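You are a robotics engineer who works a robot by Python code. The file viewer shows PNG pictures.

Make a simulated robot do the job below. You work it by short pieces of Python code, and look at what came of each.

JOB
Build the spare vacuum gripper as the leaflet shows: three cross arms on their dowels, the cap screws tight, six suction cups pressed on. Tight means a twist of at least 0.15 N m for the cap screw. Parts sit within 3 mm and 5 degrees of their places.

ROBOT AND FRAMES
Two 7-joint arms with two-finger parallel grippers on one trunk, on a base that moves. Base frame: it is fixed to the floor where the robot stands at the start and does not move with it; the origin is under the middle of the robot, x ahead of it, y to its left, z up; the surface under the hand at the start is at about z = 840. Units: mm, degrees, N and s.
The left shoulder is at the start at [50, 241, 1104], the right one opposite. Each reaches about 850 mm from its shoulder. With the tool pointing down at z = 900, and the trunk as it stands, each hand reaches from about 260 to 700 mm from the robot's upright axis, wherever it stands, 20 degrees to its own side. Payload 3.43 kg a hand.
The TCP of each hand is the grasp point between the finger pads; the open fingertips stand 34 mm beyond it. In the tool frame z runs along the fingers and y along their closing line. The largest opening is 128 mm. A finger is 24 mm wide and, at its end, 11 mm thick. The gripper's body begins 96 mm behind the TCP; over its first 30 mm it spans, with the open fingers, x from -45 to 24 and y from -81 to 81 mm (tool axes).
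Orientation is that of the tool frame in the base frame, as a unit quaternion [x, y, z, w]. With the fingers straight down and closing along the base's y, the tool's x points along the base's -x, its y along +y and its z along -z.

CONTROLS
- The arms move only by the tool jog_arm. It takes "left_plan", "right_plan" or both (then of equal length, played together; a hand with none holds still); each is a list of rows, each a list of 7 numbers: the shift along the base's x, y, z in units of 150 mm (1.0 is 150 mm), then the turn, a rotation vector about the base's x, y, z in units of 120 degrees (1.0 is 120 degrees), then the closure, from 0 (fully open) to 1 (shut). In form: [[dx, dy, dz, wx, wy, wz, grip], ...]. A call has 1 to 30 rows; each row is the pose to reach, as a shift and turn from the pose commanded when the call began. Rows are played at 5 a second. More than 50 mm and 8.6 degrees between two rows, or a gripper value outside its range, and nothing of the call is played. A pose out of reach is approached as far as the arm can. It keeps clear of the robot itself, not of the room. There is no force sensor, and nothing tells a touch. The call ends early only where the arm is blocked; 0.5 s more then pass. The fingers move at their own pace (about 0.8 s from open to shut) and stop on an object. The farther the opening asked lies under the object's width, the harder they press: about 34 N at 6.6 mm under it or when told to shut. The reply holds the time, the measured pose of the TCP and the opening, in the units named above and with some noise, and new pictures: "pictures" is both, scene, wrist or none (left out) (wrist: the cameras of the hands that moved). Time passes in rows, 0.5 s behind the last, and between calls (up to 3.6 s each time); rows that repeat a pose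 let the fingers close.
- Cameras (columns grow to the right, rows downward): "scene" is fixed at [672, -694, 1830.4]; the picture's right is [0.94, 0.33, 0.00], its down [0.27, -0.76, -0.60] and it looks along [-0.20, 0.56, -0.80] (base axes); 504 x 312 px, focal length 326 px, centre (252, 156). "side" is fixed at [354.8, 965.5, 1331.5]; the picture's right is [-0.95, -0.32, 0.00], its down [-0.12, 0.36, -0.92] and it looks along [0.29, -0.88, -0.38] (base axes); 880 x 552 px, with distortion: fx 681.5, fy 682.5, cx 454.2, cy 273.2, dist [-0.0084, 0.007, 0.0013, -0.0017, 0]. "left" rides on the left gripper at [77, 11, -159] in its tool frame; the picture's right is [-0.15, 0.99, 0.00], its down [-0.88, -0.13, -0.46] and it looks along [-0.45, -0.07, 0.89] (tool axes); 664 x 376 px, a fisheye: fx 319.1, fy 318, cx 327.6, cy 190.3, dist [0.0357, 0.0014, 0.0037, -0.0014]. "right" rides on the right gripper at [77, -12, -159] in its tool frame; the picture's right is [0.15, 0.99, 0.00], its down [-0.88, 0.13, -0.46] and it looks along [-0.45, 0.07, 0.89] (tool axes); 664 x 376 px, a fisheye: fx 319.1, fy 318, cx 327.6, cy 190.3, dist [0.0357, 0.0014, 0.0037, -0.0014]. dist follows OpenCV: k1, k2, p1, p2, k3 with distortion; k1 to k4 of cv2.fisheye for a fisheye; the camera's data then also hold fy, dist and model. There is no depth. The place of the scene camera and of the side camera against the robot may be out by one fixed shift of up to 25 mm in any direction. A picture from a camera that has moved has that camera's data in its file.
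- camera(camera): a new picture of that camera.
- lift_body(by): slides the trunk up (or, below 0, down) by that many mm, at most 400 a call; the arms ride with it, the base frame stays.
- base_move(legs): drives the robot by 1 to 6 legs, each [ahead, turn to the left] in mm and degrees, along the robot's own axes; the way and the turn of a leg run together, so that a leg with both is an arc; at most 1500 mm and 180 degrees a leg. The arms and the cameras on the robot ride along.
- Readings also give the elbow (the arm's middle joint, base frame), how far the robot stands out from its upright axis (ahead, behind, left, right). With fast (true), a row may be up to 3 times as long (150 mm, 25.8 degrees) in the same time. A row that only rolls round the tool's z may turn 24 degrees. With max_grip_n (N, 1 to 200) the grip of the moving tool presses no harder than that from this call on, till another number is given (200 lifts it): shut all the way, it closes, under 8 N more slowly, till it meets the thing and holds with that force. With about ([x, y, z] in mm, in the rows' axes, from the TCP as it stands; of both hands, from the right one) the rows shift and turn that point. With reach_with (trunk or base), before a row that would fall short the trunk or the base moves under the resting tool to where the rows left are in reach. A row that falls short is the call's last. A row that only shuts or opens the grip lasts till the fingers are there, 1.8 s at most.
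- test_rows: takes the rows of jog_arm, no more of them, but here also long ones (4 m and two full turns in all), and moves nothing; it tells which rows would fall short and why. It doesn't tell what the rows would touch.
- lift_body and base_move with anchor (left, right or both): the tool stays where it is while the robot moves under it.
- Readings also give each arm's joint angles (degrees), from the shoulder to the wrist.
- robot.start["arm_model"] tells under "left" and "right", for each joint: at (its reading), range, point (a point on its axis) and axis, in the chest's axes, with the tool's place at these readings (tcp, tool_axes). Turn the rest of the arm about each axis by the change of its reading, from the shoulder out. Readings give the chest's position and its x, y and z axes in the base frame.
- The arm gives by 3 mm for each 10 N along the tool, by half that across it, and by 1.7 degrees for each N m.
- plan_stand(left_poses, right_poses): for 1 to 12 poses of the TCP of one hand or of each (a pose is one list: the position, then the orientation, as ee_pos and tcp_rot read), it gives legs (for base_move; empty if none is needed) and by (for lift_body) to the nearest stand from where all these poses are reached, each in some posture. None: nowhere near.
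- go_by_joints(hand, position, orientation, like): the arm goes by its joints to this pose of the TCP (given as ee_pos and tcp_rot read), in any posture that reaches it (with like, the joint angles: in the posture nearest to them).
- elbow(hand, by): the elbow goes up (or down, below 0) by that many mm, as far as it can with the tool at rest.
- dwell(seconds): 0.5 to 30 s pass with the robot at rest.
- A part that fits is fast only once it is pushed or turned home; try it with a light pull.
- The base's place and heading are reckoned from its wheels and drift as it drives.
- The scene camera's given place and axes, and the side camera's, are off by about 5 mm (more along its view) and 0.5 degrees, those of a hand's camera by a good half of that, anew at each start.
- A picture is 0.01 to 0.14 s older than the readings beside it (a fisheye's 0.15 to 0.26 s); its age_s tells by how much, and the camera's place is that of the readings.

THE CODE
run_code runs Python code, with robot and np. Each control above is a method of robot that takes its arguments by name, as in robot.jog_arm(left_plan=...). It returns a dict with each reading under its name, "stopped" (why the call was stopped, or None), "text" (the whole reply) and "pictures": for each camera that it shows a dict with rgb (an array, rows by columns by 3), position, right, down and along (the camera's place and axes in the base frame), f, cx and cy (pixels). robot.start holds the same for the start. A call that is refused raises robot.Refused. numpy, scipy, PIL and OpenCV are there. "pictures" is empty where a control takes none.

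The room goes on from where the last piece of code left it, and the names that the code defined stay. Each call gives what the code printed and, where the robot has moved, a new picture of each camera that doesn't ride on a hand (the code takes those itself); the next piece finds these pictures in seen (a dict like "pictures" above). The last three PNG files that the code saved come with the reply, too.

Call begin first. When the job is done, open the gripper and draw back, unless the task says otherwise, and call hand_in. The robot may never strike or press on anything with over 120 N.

Request:
begin()

```text
The code runs in /workdir/runs/start0.
time: 0.0
left_ee_pos: [304.8, 17.7, 1190.2]
left_tcp_rot: [-0.001, 1.0, -0.001, -0.001]
left_gripper_width: 128.4
left_joint angles: [125.0, 11.4, -68.5, 87.9, -52.8, 115.2, -88.0]
left_elbow: [298.4, 284.8, 1286.9]
right_ee_pos: [288.1, -332.0, 1219.7]
right_tcp_rot: [0.0, 1.0, 0.001, 0.001]
right_gripper_width: 127.9
right_joint angles: [0.9, 130.0, 40.3, 97.0, -39.3, 115.1, -146.0]
right_elbow: [62.7, -470.1, 1312.3]
trunk travel left (down, up): [-275.0, 126.0]
robot x, y, heading: [-1.8, -1.4, -0.1]
stands out: [367.0, 280.0, 349.0, 544.0]
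chest position: [-0.2, 0.2, 1103.0]
chest axes: [[1.0, 0.0, 0.0], [0.0, 1.0, 0.0], [0.0, 0.0, 1.0]]
at 0 s; pictures: scene, side
```

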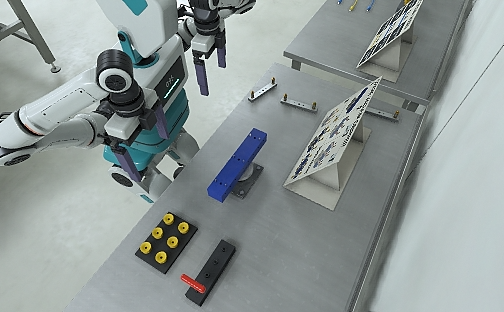

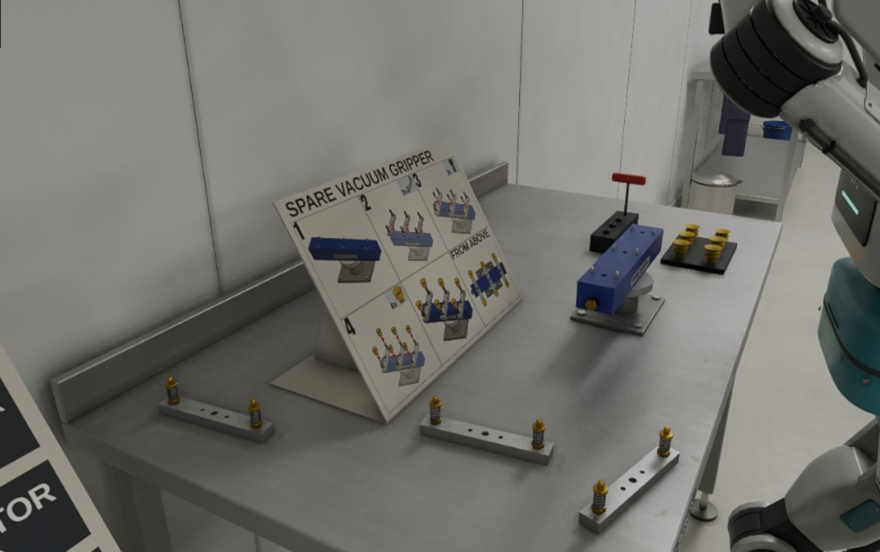

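```python
from PIL import Image
import cv2, json
print(robot.start.keys())
print({k:v for k,v in robot.start.items() if k not in('pictures','text')})
for c in ['left','right']:
    r=robot.camera(camera=c)
    p=r['pictures'][c]
    print({k:v for k,v in p.items() if k!='rgb'})
    Image.fromarray(p['rgb']).resize((1328,752),Image.LANCZOS).save(f'{c}.png')
for c in ['scene','side']:
    p=robot.start['pictures'][c]
    print({k:v for k,v in p.items() if k!='rgb'})
Image.fromarray(robot.start['pictures']['scene']['rgb']).resize((1512,936),Image.LANCZOS).save('scene.png')
```

```text
dict_keys(['stopped', 'text', 'time', 'left_ee_pos', 'left_tcp_rot', 'left_gripper_width', 'left_joint angles', 'left_elbow', 'right_ee_pos', 'right_tcp_rot', 'right_gripper_width', 'right_joint angles', 'right_elbow', 'trunk travel left (down, up)', 'robot x, y, heading', 'stands out', 'chest position', 'chest axes', 'pictures', 'arm_model'])
{'stopped': None, 'time': 0.0, 'left_ee_pos': [304.8, 17.7, 1190.2], 'left_tcp_rot': [-0.001, 1.0, -0.001, -0.001], 'left_gripper_width': 128.4, 'left_joint angles': [125.0, 11.4, -68.5, 87.9, -52.8, 115.2, -88.0], 'left_elbow': [298.4, 284.8, 1286.9], 'right_ee_pos': [288.1, -332.0, 1219.7], 'right_tcp_rot': [0.0, 1.0, 0.001, 0.001], 'right_gripper_width': 127.9, 'right_joint angles': [0.9, 130.0, 40.3, 97.0, -39.3, 115.1, -146.0], 'right_elbow': [62.7, -470.1, 1312.3], 'trunk travel left (down, up)': [-275.0, 126.0], 'robot x, y, heading': [-1.8, -1.4, -0.1], 'stands out': [367.0, 280.0, 349.0, 544.0], 'chest position': [-0.2, 0.2, 1103.0], 'chest axes': [[1.0, 0.0, 0.0], [0.0, 1.0, 0.0], [0.0, 0.0, 1.0]], 'arm_model': {'left': {'at': [125.01, 11.43, -68.5, 87.9, -52.77, 115.16, -87.98], 'range': [[-66.0, 170.0], [-23.0, 147.0], [-147.0, 147.0], [2.0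, 144.0], [-164.0, 164.0], [-115.0, 115.0], [-172.0, 172.0]], 'point': [[50.0, 176.7, 0.0], [50.0, 241.1, 0.0], [124.7, 259.6, 52.3], [297.7, 284.3, 182.4], [310.9, 202.2, 234.3], [304.8, 17.7, 321.3], [304.8, 17.7, 266.3]], 'axis': [[0.0, -1.0, 0.0], [-0.5737, 0.0, 0.8191], [-0.8029, -0.1981, -0.5623], [0.5932, -0.3593, -0.7204], [0.0298, 0.9041, -0.4263], [0.9995, -0.0331, -0.0003], [0.0003, 0.0013, 1.0]], 'slides': [False, False, False, False, False, False, False], 'tcp': [304.8, 17.4, 85.3], 'tool_axes': [[-1.0, -0.0021, 0.0003], [-0.0021, 1.0, -0.0013], [-0.0003, -0.0013, -1.0]]}, 'right': {'at': [0.9, 130.04, 40.26, 96.98, -39.31, 115.12, -146.02], 'range': [[-66.0, 170.0], [-23.0, 147.0], [-147.0, 147.0], [2.0, 144.0], [-164.0, 164.0], [-115.0, 115.0], [-172.0, 172.0]], 'point': [[50.0, -176.8, 0.0], [50.0, -241.2, 0.0], [49.1, -312.3, 59.8], [62.0, -470.2, 209.6], [135.7, -435.8, 264.3], [288.8, -332.6, 351.0], [288.8, -332.6, 296.0]], 'axis': [[0.0, -1.0, 0.0], [-0.9999, 0.0, -0.0158], [-0.0101, -0.7656, 0.6433], [-0.6554, 0.4909, 0.5739], [0.7508, 0.5058, 0.4248], [-0.5589, 0.8292, 0.0005], [0.0, 0.0006, -1.0]], 'slides': [False, False, False, False, False, False, False], 'tcp': [288.8, -332.5, 115.0], 'tool_axes': [[-1.0, 0.0, 0.0], [0.0, 1.0, 0.0006], [0.0, 0.0006, -1.0]]}}}
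{'position': array([ 225.9,   27.7, 1346.3]), 'right': array([ 1.442e-01,  9.895e-01, -6.000e-04]), 'down': array([ 0.8807, -0.1281,  0.4559]), 'along': array([ 0.4511, -0.0663, -0.89  ]), 'f': 319.1, 'cx': 327.6, 'cy': 190.3, 'fy': 318.0, 'dist': array([ 0.0357,  0.0014,  0.0037, -0.0014]), 'model': 'fisheye', 'age_s': 0.194}
{'position': array([ 212.2, -345. , 1378.7]), 'right': array([-1.488e-01,  9.888e-01, -2.000e-04]), 'down': array([0.8803, 0.1326, 0.4557]), 'along': array([ 0.4506,  0.0676, -0.8902]), 'f': 319.1, 'cx': 327.6, 'cy': 190.3, 'fy': 318.0, 'dist': array([ 0.0357,  0.0014,  0.0037, -0.0014]), 'model': 'fisheye', 'age_s': 0.212}
{'position': array([ 672. , -694. , 1830.4]), 'right': array([0.9425, 0.3342, 0.    ]), 'down': array([ 0.2681, -0.756 , -0.5971]), 'along': array([-0.1995,  0.5628, -0.8022]), 'f': 325.8, 'cx': 252.0, 'cy': 156.0, 'age_s': 0.028}
{'position': array([ 354.8,  965.5, 1331.5]), 'right': array([-0.9481, -0.3179,  0.    ]), 'down': array([-0.1219,  0.3638, -0.9235]), 'along': array([ 0.2935, -0.8756, -0.3837]), 'f': 681.5, 'cx': 454.2, 'cy': 273.2, 'fy': 682.5, 'dist': array([-0.0084,  0.007 ,  0.0013, -0.0017,  0.    ]), 'model': 'radial', 'age_s': 0.029}
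at 0 s; pictures: left.png, right.png, scene.png
```

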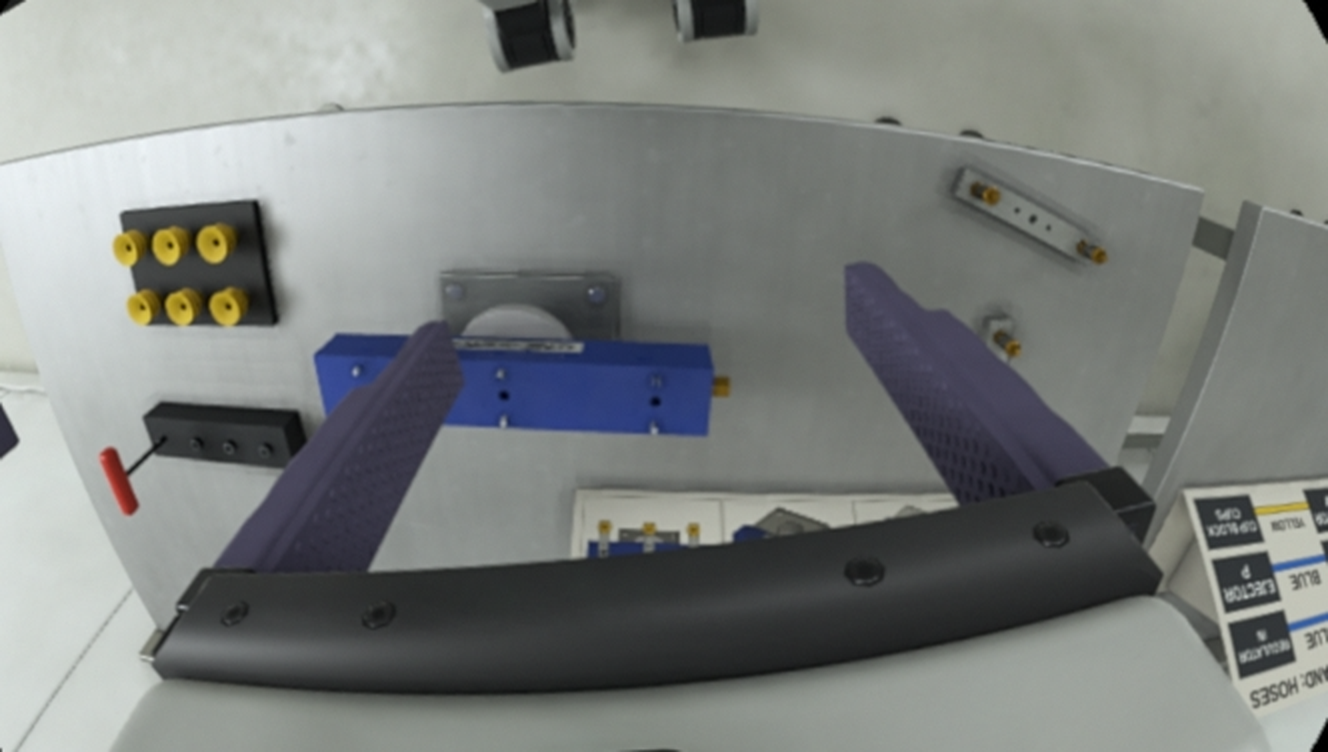

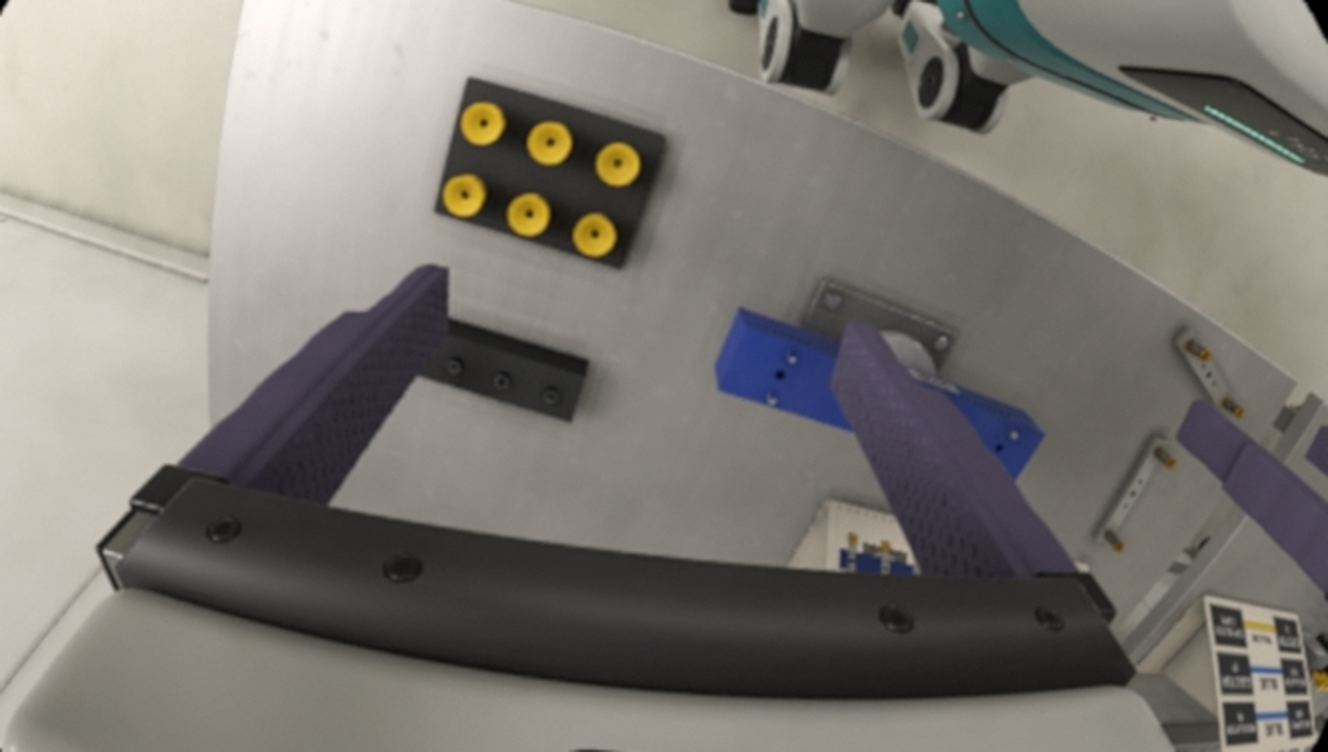

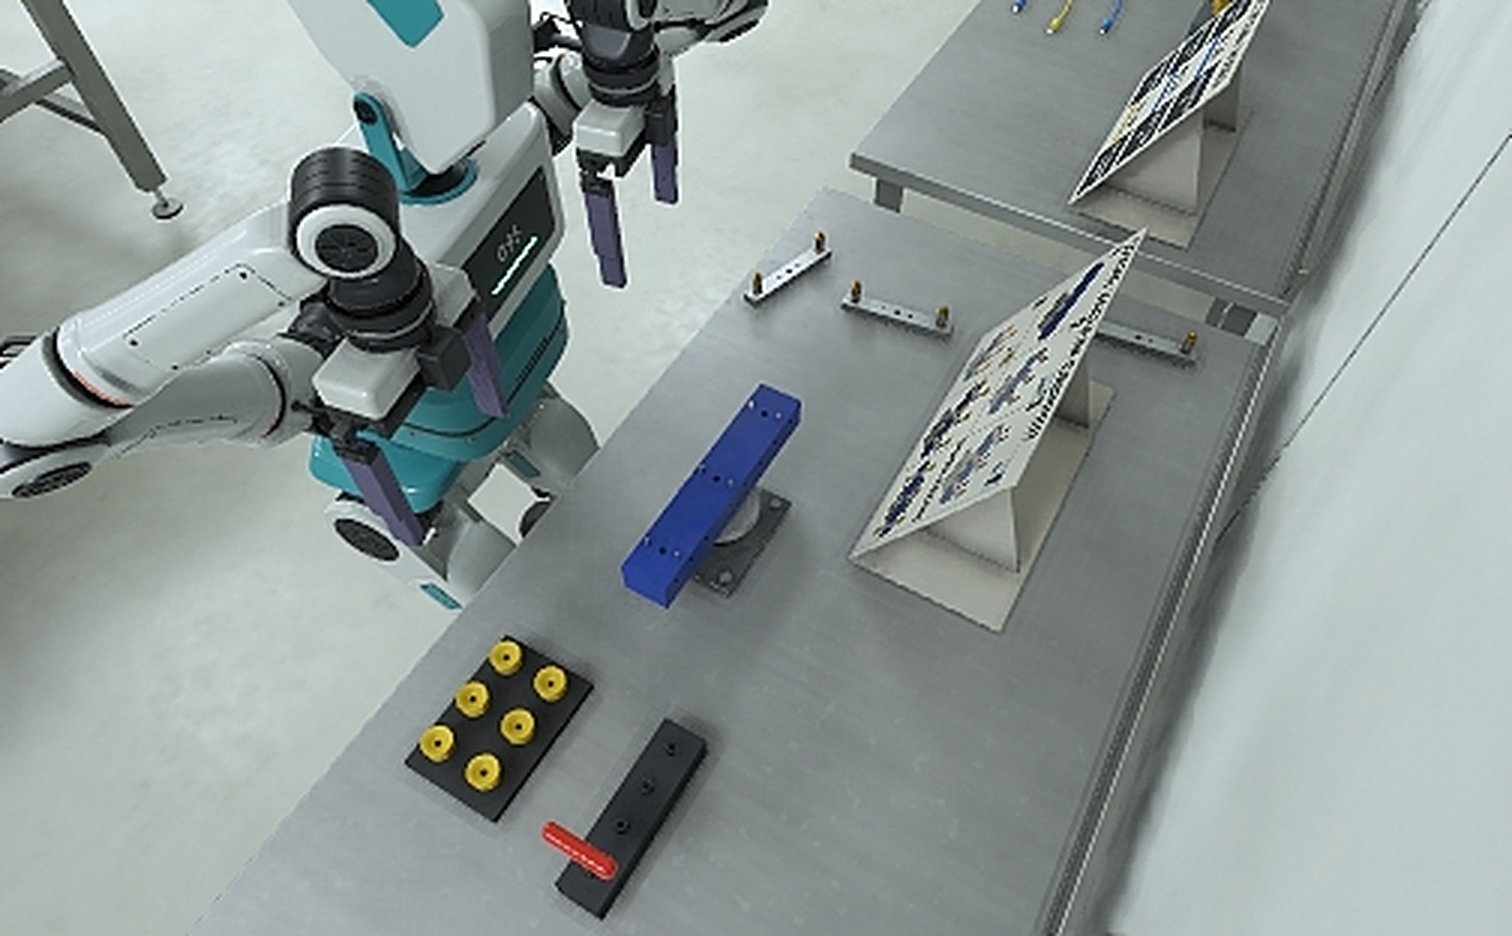

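```python
from scipy.spatial.transform import Rotation as Rot
np.set_printoptions(precision=2,suppress=True,linewidth=160)
def crop(p,box,s,name,grid=None):
    a=p['rgb'] if isinstance(p,dict) else p
    x0,y0,x1,y1=[int(round(v)) for v in box]
    im=Image.fromarray(a).crop((x0,y0,x1,y1)).resize((int((x1-x0)*s),int((y1-y0)*s)),Image.BICUBIC)
    if grid:
        from PIL import ImageDraw
        d=ImageDraw.Draw(im)
        for x in range((x0//grid+1)*grid,x1,grid):
            X=(x+.5-x0)*s; d.line([(X,0),(X,8)],fill=(255,0,0)); d.text((X+2,8),str(x),fill=(255,0,0))
        for y in range((y0//grid+1)*grid,y1,grid):
            Y=(y+.5-y0)*s; d.line([(0,Y),(8,Y)],fill=(255,0,0)); d.text((10,Y-5),str(y),fill=(255,0,0))
    im.save(name); return im
def KD(p):
    return np.array([[p['f'],0,p['cx']],[0,p.get('fy',p['f']),p['cy']],[0,0,1.]])
def camR(p):
    R=np.array([p['right'],p['down'],p['along']],float).T
    u,_,vt=np.linalg.svd(R); return u@vt
def ray(p,uv):
    uv=np.array(uv,float).reshape(-1,1,2)
    m=p.get('model')
    if m=='fisheye': n=cv2.fisheye.undistortPoints(uv,KD(p),np.array(p['dist'],float))
    elif m=='radial': n=cv2.undistortPoints(uv,KD(p),np.array(p['dist'],float))
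    else: n=cv2.undistortPoints(uv,KD(p),None)
    n=n.reshape(-1,2); d=np.c_[n,np.ones(len(n))]; d/=np.linalg.norm(d,axis=1)[:,None]
    return (camR(p)@d.T).T
def proj(p,X):
    X=np.array(X,float).reshape(-1,3); c=(X-p['position'])@camR(p)
    m=p.get('model')
    if m=='fisheye':
        r=np.hypot(c[:,0],c[:,1]); th=np.arctan2(r,c[:,2]); k=p['dist']
        td=th*(1+k[0]*th**2+k[1]*th**4+k[2]*th**6+k[3]*th**8); s=td/np.maximum(r,1e-9)
        return np.c_[p['f']*s*c[:,0]+p['cx'],p['fy']*s*c[:,1]+p['cy']]
    uv,_=cv2.projectPoints(c.reshape(-1,1,3),np.zeros(3),np.zeros(3),KD(p),np.array(p['dist'],float) if m else None)
    return uv.reshape(-1,2)
def onz(p,uv,z):
    d=ray(p,uv); t=(z-p['position'][2])/d[:,2]; return p['position']+d*t[:,None]
def tri(obs):
    A=np.zeros((3,3));b=np.zeros(3)
    for p,uv in obs:
        d=ray(p,uv)[0];M=np.eye(3)-np.outer(d,d);A+=M;b+=M@p['position']
    X=np.linalg.solve(A,b)
    return X,[np.round(proj(p,X)[0]-np.array(uv),1) for p,uv in obs]
S0=robot.start['pictures']
L0=robot.camera(camera='left')['pictures']['left'];R0=robot.camera(camera='right')['pictures']['right']
crop(S0['side'],(260,130,540,430),4,'a.png',20)
crop(S0['side'],(550,160,760,350),6,'b.png',20)
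crop(S0['side'],(400,380,700,550),4.5,'c.png',20)
```

```text
at 0 s; pictures: a.png, b.png, c.png
```

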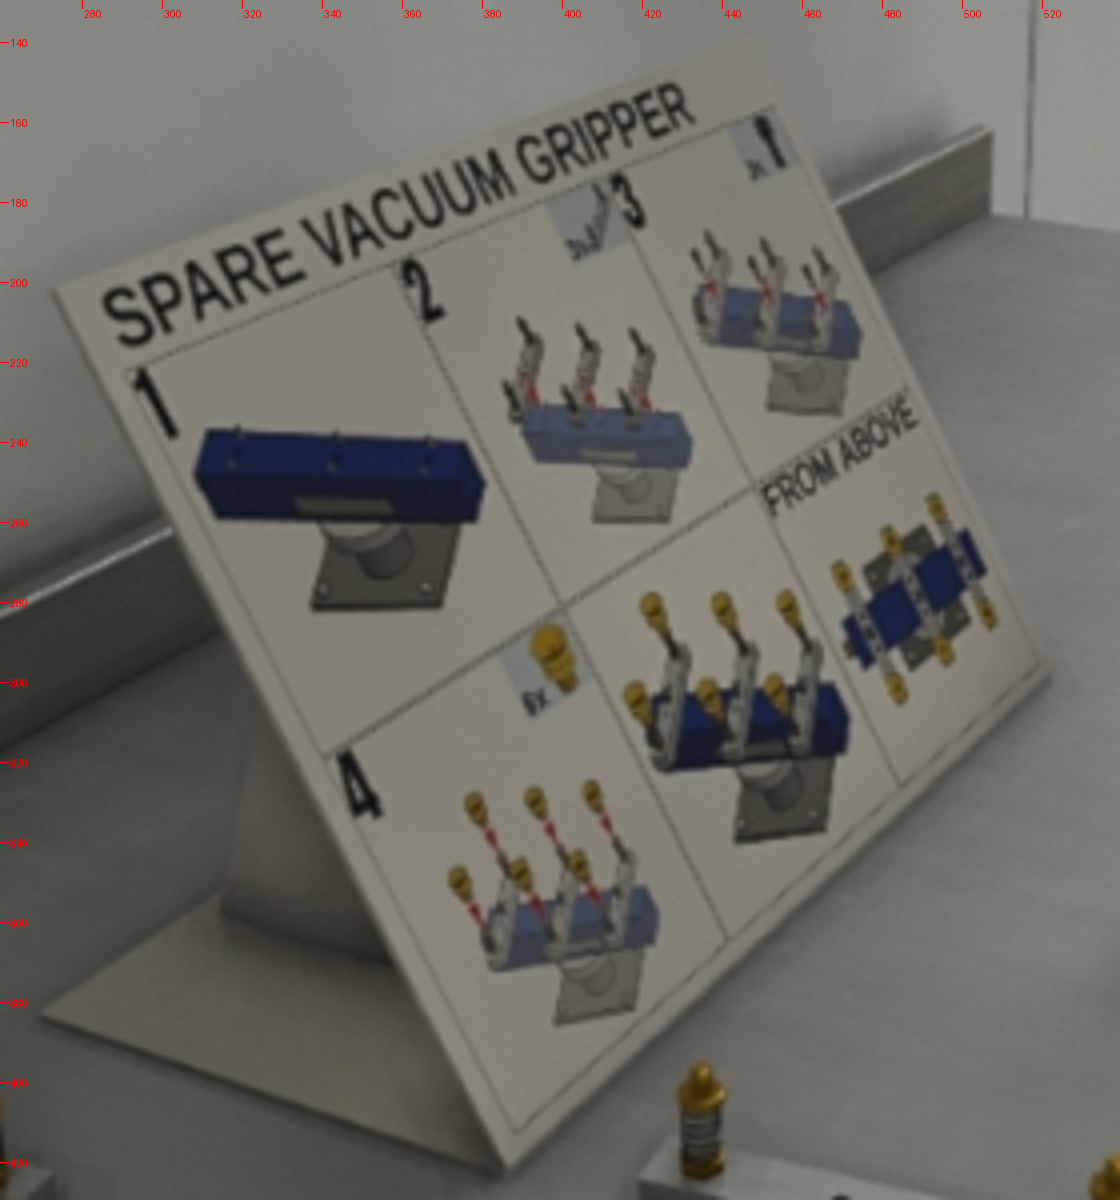

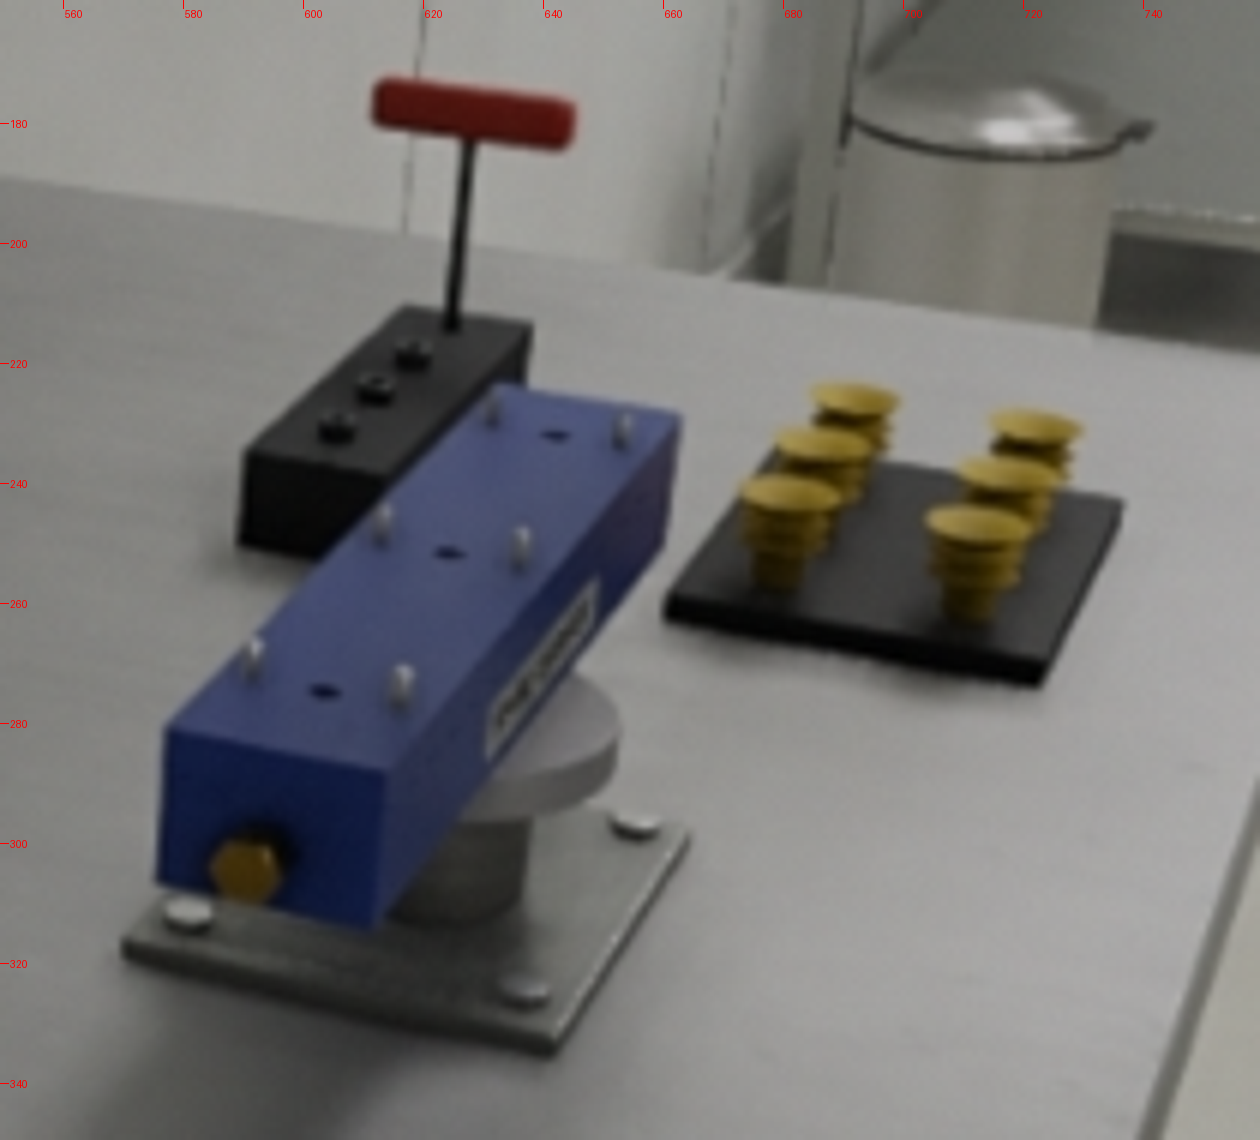

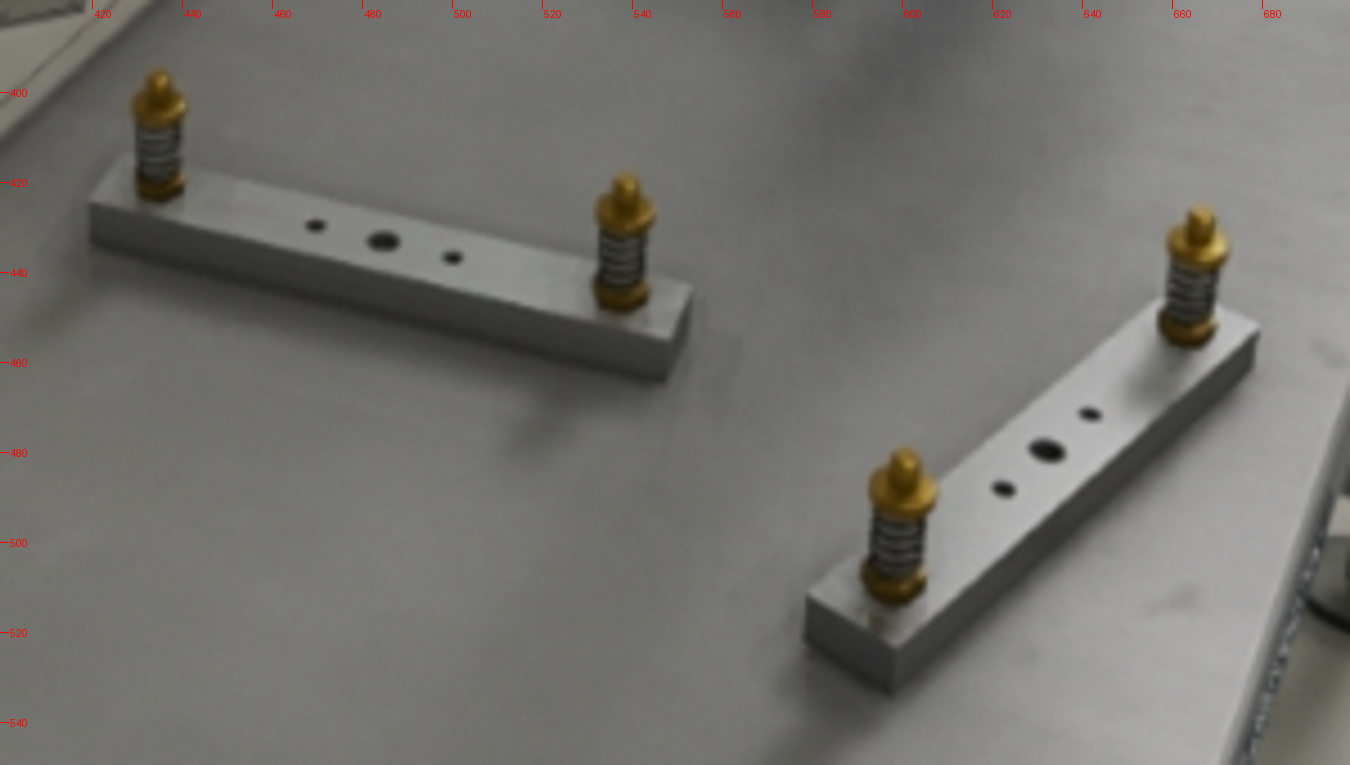

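```python
sd=S0['side'];sc=S0['scene']
def b(x,y): return (550+x/6-.5,160+y/6-.5)
def c_(x,y): return (400+x/4.5-.5,380+y/4.5-.5)
def h(x,y): return (x/2-.25,y/2-.25)
def s3(x,y): return (x/3-.33,y/3-.33)
print('hole L',tri([(sd,b(324,691)),(L0,h(655,401)),(sc,s3(765,414)),(R0,h(999,448))]))
print('hole M',tri([(sd,b(449,552)),(L0,h(504,396)),(sc,s3(716,478))]))
print('hole R',tri([(sd,b(555,435)),(R0,h(780,374)),(sc,s3(663,550))]))
print('armA',tri([(sd,c_(1047,450)),(L0,h(1033,218)),(sc,s3(789,271))]))
print('armB',tri([(sd,c_(383,241)),(sc,s3(897,313)),(R0,h(1133,492))]))
print('armC',tri([(sd,(215,413)),(sc,s3(1140,337))]))
print('screw1',tri([(sd,b(337,425)),(L0,h(265,451)),(R0,h(550,397)),(sc,s3(672,748))]))
print('screw3',tri([(sd,b(413,349)),(L0,h(196,444)),(R0,h(454,367)),(sc,s3(621,825))]))
print('key',tri([(sd,b(473,113)),(L0,h(119,481)),(sc,s3(579,850))]))
print('cup',tri([(sd,b(977,522)),(L0,h(214,243)),(R0,h(618,164)),(sc,s3(506,655))]))
print('cup',tri([(sd,b(855,398)),(L0,h(141,307)),(R0,h(464,195)),(sc,s3(483,772))]))
print('leaf top L',tri([(sd,(273,203)),(sc,s3(1145,229))]))
print('leaf top R',tri([(sd,(448,140)),(sc,s3(1012,487))]))
print('leaf bot R',tri([(sd,(522,299)),(sc,s3(850,556))]))
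print('leaf bot L',onz(sd,(386,421),840),onz(sd,(270,383),840))
print('table',onz(sc,[s3(828,187),s3(200,925),s3(1262,345)],840))
print('arm ends',onz(sd,[(160,405),(273,424),(420,422),(552,447),(588,517),(668,450)],852))
```

```text
hole L (array([442.8 ,  -0.7 , 946.31]), [array([-0. , -5.8]), array([ 2.7, -1.4]), array([1.8, 1.9]), array([ 1.7, -4.3])])
hole M (array([ 419.49, -106.08,  946.71]), [array([ 1.8, -4.4]), array([ 3.4, -3.7]), array([1.2, 1.6])])
hole R (array([ 402.21, -213.92,  946.06]), [array([ 0. , -3.7]), array([ 4.5, -4.6]), array([1.7, 2.2])])
armA (array([360.25, 343.27, 851.12]), [array([ 1.3, -4.1]), array([ 3. , -3.5]), array([1.3, 1.6])])
armB (array([533.67, 315.48, 852.93]), [array([ 0.9, -4.1]), array([2.2, 0.8]), array([ 2. , -3.6])])
armC (array([855.47, 387.84, 851.44]), [array([1.9, 0.8]), array([ 0.6, -0.2])])
screw1 (array([ 480.41, -391.62,  886.68]), [array([ 0.7, -5.1]), array([ 1.8, -0.1]), array([ 3.9, -4.7]), array([1.5, 2.7])])
screw3 (array([ 463.2 , -477.51,  888.75]), [array([ 1.1, -4.5]), array([1.6, 0.4]), array([ 4.2, -4.3]), array([1.2, 2.8])])
key (array([ 451.36, -522.19,  961.8 ]), [array([ 1.9, -2.9]), array([ 2.8, -1.5]), array([0.8, 1.2])])
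cup (array([ 274.93, -357.44,  884.64]), [array([-0.1, -3.9]), array([1.6, 0.1]), array([ 4.7, -3.8]), array([0.6, 2.6])])
cup (array([ 312.95, -475.25,  885.  ]), [array([ 0.2, -3.7]), array([1.2, 0.6]), array([ 4.6, -4.1]), array([0.6, 2.5])])
leaf top L (array([ 798.63,  298.32, 1096.6 ]), [array([4.3, 2.5]), array([ 1.6, -0.8])])
leaf top R (array([ 723.4 , -117.83, 1097.05]), [array([3.1, 0.9]), array([ 2. , -0.2])])
leaf bot R (array([577.67, -82.76, 840.75]), [array([3.1, 0.2]), array([1.5, 0.2])])
leaf bot L [[659.64 321.04 840.  ]] [[844.33 289.9  840.  ]]
table [[ 344.33  572.03  840.  ]
 [ 111.58 -676.04  840.  ]
 [1017.56  439.51  840.  ]]
arm ends [[934.31 394.85 852.  ]
 [777.92 385.25 852.  ]
 [612.59 325.72 852.  ]
 [452.59 323.48 852.  ]
 [397.38 422.54 852.  ]
 [326.89 287.35 852.  ]]
at 0 s; pictures: none, as the robot has not moved
```

```python
RD=Rot.from_quat([0,1,0,0])
def ori(yaw=0,pitch=0,roll=0):
    return Rot.from_euler('z',yaw,degrees=True)*Rot.from_euler('y',-pitch,degrees=True)*Rot.from_euler('x',roll,degrees=True)*RD
last=robot.camera(camera='scene')
print(last.keys())
CMD={hd:[np.array(robot.start[hd+'_ee_pos'],float),Rot.from_quat(robot.start[hd+'_tcp_rot']),0.0] for hd in('left','right')}
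def meas(hd,r=None):
    r=r or last
    return np.array(r[hd+'_ee_pos'],float),Rot.from_quat(r[hd+'_tcp_rot'])
def ypr(R):
    e=(R*RD.inv()).as_euler('ZYX',degrees=True); return np.array([e[0],-e[1],e[2]])
def status(hd):
    p,R=meas(hd)
    print(hd,'t',last['time'],'pos',p,'ypr',ypr(R),'err',p-CMD[hd][0],(R*CMD[hd][1].inv()).as_rotvec(degrees=True),'w',last[hd+'_gripper_width'],'q',last[hd+'_joint angles'],'stop',last['stopped'])
def mkrows(hd,wps,step=40,astep=8):
    p0,R0_,g0=CMD[hd]; rows=[]; pp,Rp=p0,R0_
    for (p,R,g) in wps:
        p=np.array(p,float); rv=(R*Rp.inv()).as_rotvec(degrees=True)
        n=max(1,int(np.ceil(max(np.linalg.norm(p-pp)/step,np.linalg.norm(rv)/astep)-1e-6)))
        for i in range(1,n+1):
            rows.append((pp+(p-pp)*i/n,Rot.from_rotvec(rv*i/n,degrees=True)*Rp,g))
        pp,Rp=p,R
    return rows
def rel(hd,rows):
    p0,R0_,_=CMD[hd]
    return [[float(v) for v in list((p-p0)/150)+list((R*R0_.inv()).as_rotvec(degrees=True)/120)+[g]] for p,R,g in rows]
def play(hd,rows,**kw):
    global last
    i=0
    while i<len(rows):
        ch=[]
        for r_ in rows[i:i+30]:
            if ch and (r_[1]*CMD[hd][1].inv()).magnitude()>np.radians(115): break
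            if ch and np.abs(r_[0]-CMD[hd][0]).max()>600: break
            ch.append(r_)
        last=robot.jog_arm(**{hd+'_plan':rel(hd,ch)},pictures='none',**kw)
        i+=len(ch)
        CMD[hd]=[ch[-1][0].copy(),ch[-1][1],ch[-1][2]]
        if last['stopped']:
            print('STOPPED',last['stopped']); p,R=meas(hd); CMD[hd][0]=p;CMD[hd][1]=R
            return False
    return True
def mv(hd,p=None,R=None,g=None,step=40,astep=8,hold=0,v=True,**kw):
    p=CMD[hd][0] if p is None else np.array(p,float); R=CMD[hd][1] if R is None else R; g=CMD[hd][2] if g is None else g
    rows=mkrows(hd,[(p,R,g)],step,astep); rows+= [rows[-1]]*hold
    ok=play(hd,rows,**kw)
    if v: status(hd)
    return ok
def test(hd,wps):
    r=robot.test_rows(**{hd+'_plan':rel(hd,[(np.array(p,float),R,0) for p,R in wps])}); print(r['text'])
PICS=[]
def snap(hd,name=None,s=2):
    global last
    last=robot.camera(camera=hd); p=last['pictures'][hd]
    if hd in('left','right'):
        p['tp'],p['tR']=meas(hd); p['w']=last[hd+'_gripper_width']; p['cmd']=(CMD[hd][0].copy(),CMD[hd][1]);p['q']=last[hd+'_joint angles']
    p['hand']=hd; p['id']=len(PICS); PICS.append(p)
    if name: crop(p,(0,0,p['rgb'].shape[1],p['rgb'].shape[0]),s,name,50)
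    return p
for i in range(4):
    p=snap('left'); print(p['tp'],p['tR'].as_quat(),p['position'],last['time'])
test('left',[((450,100,1150),ori(-10,20)),((590,130,1085),ori(-10,45))])
```

```text
dict_keys(['stopped', 'text', 'taken', 'pictures'])
Traceback (most recent call last):
  File "code4", line 62, in <module>
    p=snap('left'); print(p['tp'],p['tR'].as_quat(),p['position'],last['time'])
  File "code4", line 57, in snap
    p['tp'],p['tR']=meas(hd); p['w']=last[hd+'_gripper_width']; p['cmd']=(CMD[hd][0].copy(),CMD[hd][1]);p['q']=last[hd+'_joint angles']
                    ~~~~^^^^
  File "code4", line 10, in meas
    return np.array(r[hd+'_ee_pos'],float),Rot.from_quat(r[hd+'_tcp_rot'])
                    ~^^^^^^^^^^^^^^
KeyError: 'left_ee_pos'
at 0 s; pictures: none, as the robot has not moved
```

```python
print(last['text'],last['taken'])
last=robot.start
def snap(hd,name=None,s=2):
    r=robot.camera(camera=hd); p=r['pictures'][hd]
    if hd in('left','right'):
        p['tp'],p['tR']=meas(hd); p['w']=last[hd+'_gripper_width']; p['cmd']=(CMD[hd][0].copy(),CMD[hd][1]);p['q']=last[hd+'_joint angles']
    p['hand']=hd; p['id']=len(PICS); PICS.append(p)
    if name: crop(p,(0,0,p['rgb'].shape[1],p['rgb'].shape[0]),s,name,50)
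    return p
np.set_printoptions(precision=4)
for i in range(4):
    p=snap('left'); print(p['position'],p['right'],p['along'])
for i in range(5):
    last=robot.dwell(seconds=0.5); print(last['time'],last['left_ee_pos'],last['left_tcp_rot'],last['right_ee_pos'],last['left_gripper_width'],last['left_joint angles'],last['robot x, y, heading'],last['chest position'])
    p=snap('left'); print('   ',p['position'],p['tR'].inv().apply(p['position']-p['tp']))
np.set_printoptions(precision=2)
test('left',[((450,100,1150),ori(-10,20)),((590,130,1085),ori(-10,45))])
```

```text
taken 
[ 225.9   27.7 1346.3] [ 0.1442  0.9895 -0.0006] [ 0.4511 -0.0663 -0.89  ]
[ 225.9   27.7 1346.3] [ 0.1442  0.9895 -0.0006] [ 0.4511 -0.0663 -0.89  ]
[ 225.9   27.7 1346.3] [ 0.1442  0.9895 -0.0006] [ 0.4511 -0.0663 -0.89  ]
[ 225.9   27.7 1346.3] [ 0.1442  0.9895 -0.0006] [ 0.4511 -0.0663 -0.89  ]
0.5 [304.7, 17.7, 1190.2] [-0.001, 1.0, -0.001, -0.001] [288.2, -332.0, 1219.7] 128.4 [125.0, 11.4, -68.5, 87.9, -52.8, 115.2, -88.0] [-1.8, -1.4, -0.1] [-0.2, 0.2, 1102.9]
    [ 225.8   27.7 1346.3] [  79.1922    9.846  -155.9618]
1.0 [304.8, 17.7, 1190.2] [-0.001, 1.0, -0.001, -0.001] [288.1, -332.0, 1219.7] 128.4 [125.0, 11.4, -68.5, 87.9, -52.8, 115.2, -88.0] [-1.8, -1.4, -0.1] [-0.2, 0.2, 1102.9]
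    [ 225.9   27.7 1346.3] [  79.1922    9.846  -155.9618]
1.5 [304.8, 17.7, 1190.2] [-0.001, 1.0, -0.001, -0.001] [288.1, -332.0, 1219.7] 128.4 [125.0, 11.4, -68.5, 87.9, -52.8, 115.2, -88.0] [-1.8, -1.4, -0.1] [-0.2, 0.2, 1102.9]
    [ 225.9   27.7 1346.3] [  79.1922    9.846  -155.9618]
2.0 [304.8, 17.7, 1190.2] [-0.001, 1.0, -0.001, -0.001] [288.1, -332.0, 1219.7] 128.4 [125.0, 11.4, -68.5, 87.9, -52.8, 115.2, -88.0] [-1.8, -1.4, -0.1] [-0.2, 0.2, 1103.0]
    [ 225.9   27.7 1346.3] [  79.1922    9.846  -155.9618]
2.5 [304.8, 17.7, 1190.2] [-0.001, 1.0, -0.001, -0.001] [288.1, -332.0, 1219.7] 128.4 [125.0, 11.4, -68.5, 87.9, -52.8, 115.2, -88.0] [-1.8, -1.4, -0.1] [-0.2, 0.2, 1102.9]
    [ 225.9   27.7 1346.3] [  79.1922    9.846  -155.9618]
every row is in reach
at 3 s; pictures: scene, side
```

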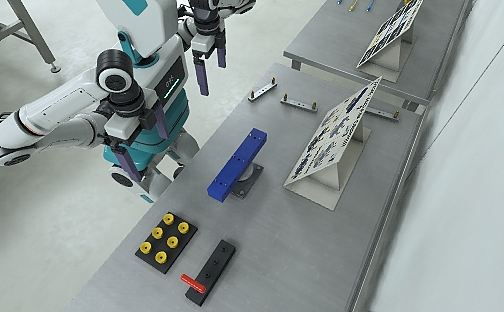

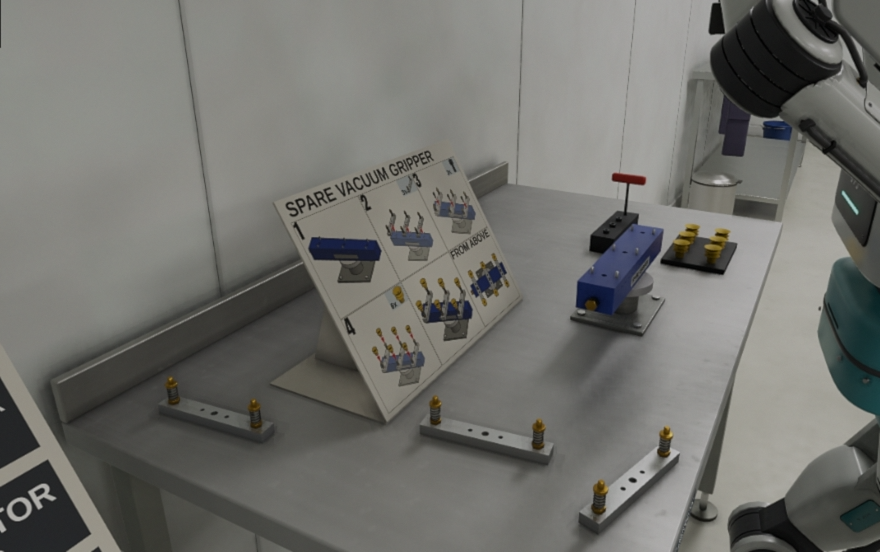

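```python
mv('left',(450,100,1160),ori(-10,20))
mv('left',(570,125,1085),ori(-10,48),hold=2)
p=snap('left');print(p['tR'].inv().apply(p['position']-p['tp']))
Image.fromarray(p['rgb'][::-1,::-1]).resize((1660,940),Image.BICUBIC).save('a.png')
```

```text
left t 4.1 pos [ 449.5  101.3 1159.9] ypr [-10.15  20.11   0.05] err [-0.5  1.3 -0.1] [ 0.03 -0.12 -0.13] w 128.4 q [127.4, 30.0, -85.4, 95.0, -72.0, 98.5, -122.0] stop None
left t 5.5 pos [ 571.4  123.3 1083.2] ypr [-10.25  47.97   0.16] err [ 1.4 -1.7 -1.8] [ 0.11  0.01 -0.12] w 128.4 q [115.7, 40.5, -95.0, 109.8, -110.2, 71.0, -115.1] stop None
[  79.6    11.   -159.25]
at 6 s; pictures: scene, side, a.png
```

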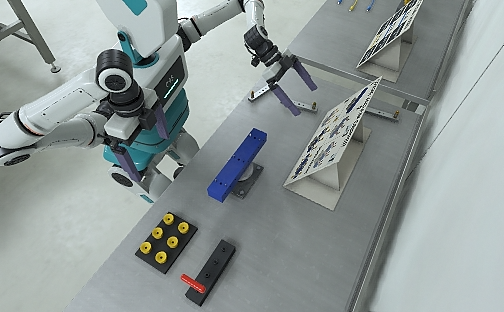

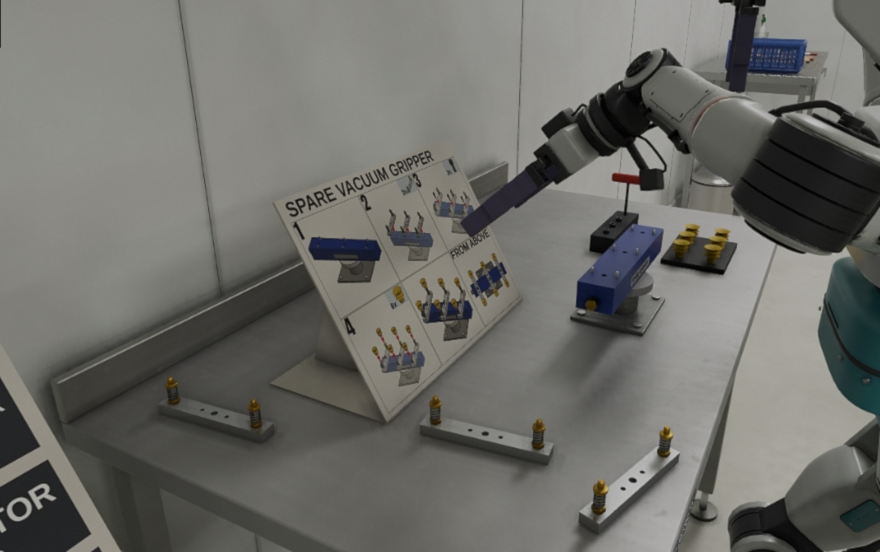

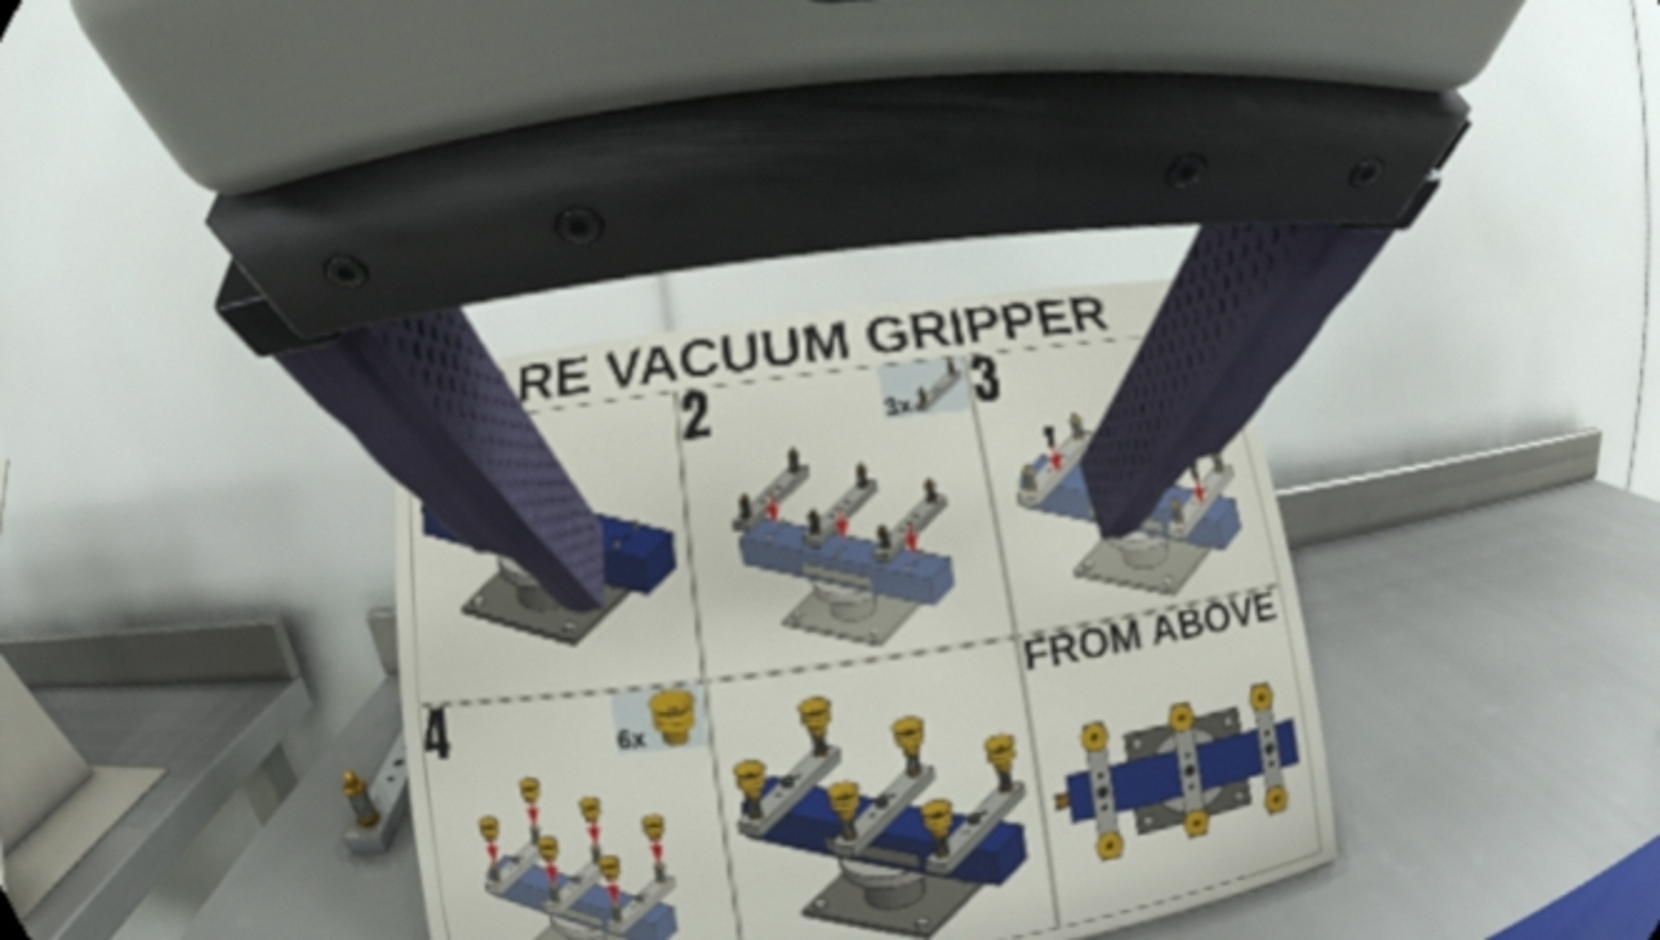

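```python
mv('left',(575,30,1085),ori(-10,48),hold=2)
p=snap('left');print(p['tR'].inv().apply(p['position']-p['tp']))
Image.fromarray(p['rgb'][::-1,::-1]).crop((180,100,520,376)).resize((1360,1104),Image.BICUBIC).save('a.png')
MOUNT={'left':np.array([77,11,-159.]),'right':np.array([77,-12,-159.])}
for p in PICS[-4:]:
    Rc=Rot.from_matrix(camR(p))
    print(p['cmd'][1].inv().apply(p['position']-p['cmd'][0]), p['tR'].inv().apply(p['position']-p['tp']),(p['cmd'][1].inv()*Rc).as_euler('xyz',degrees=True),(p['tR'].inv()*Rc).as_euler('xyz',degrees=True))
```

```text
left t 6.7 pos [ 577.2   29.7 1084.3] ypr [-9.85 48.08  0.12] err [ 2.2 -0.3 -0.7] [ 0.07 -0.09  0.24] w 128.4 q [116.0, 23.3, -95.2, 100.3, -110.9, 73.3, -107.3] stop None
[  79.02   11.36 -159.53]
[  79.19    9.85 -155.96] [  79.19    9.85 -155.96] [-27.22   0.1   98.41] [-27.22   0.1   98.41]
[  79.19    9.85 -155.96] [  79.19    9.85 -155.96] [-27.22   0.1   98.41] [-27.22   0.1   98.41]
[  79.72    9.85 -156.83] [  79.6    11.   -159.25] [-27.12   0.06  98.56] [-27.14   0.08  98.4 ]
[  78.3    10.66 -157.35] [  79.02   11.36 -159.53] [-27.09   0.09  98.44] [-27.04  -0.16  98.53]
at 7 s; pictures: scene, side, a.png
```

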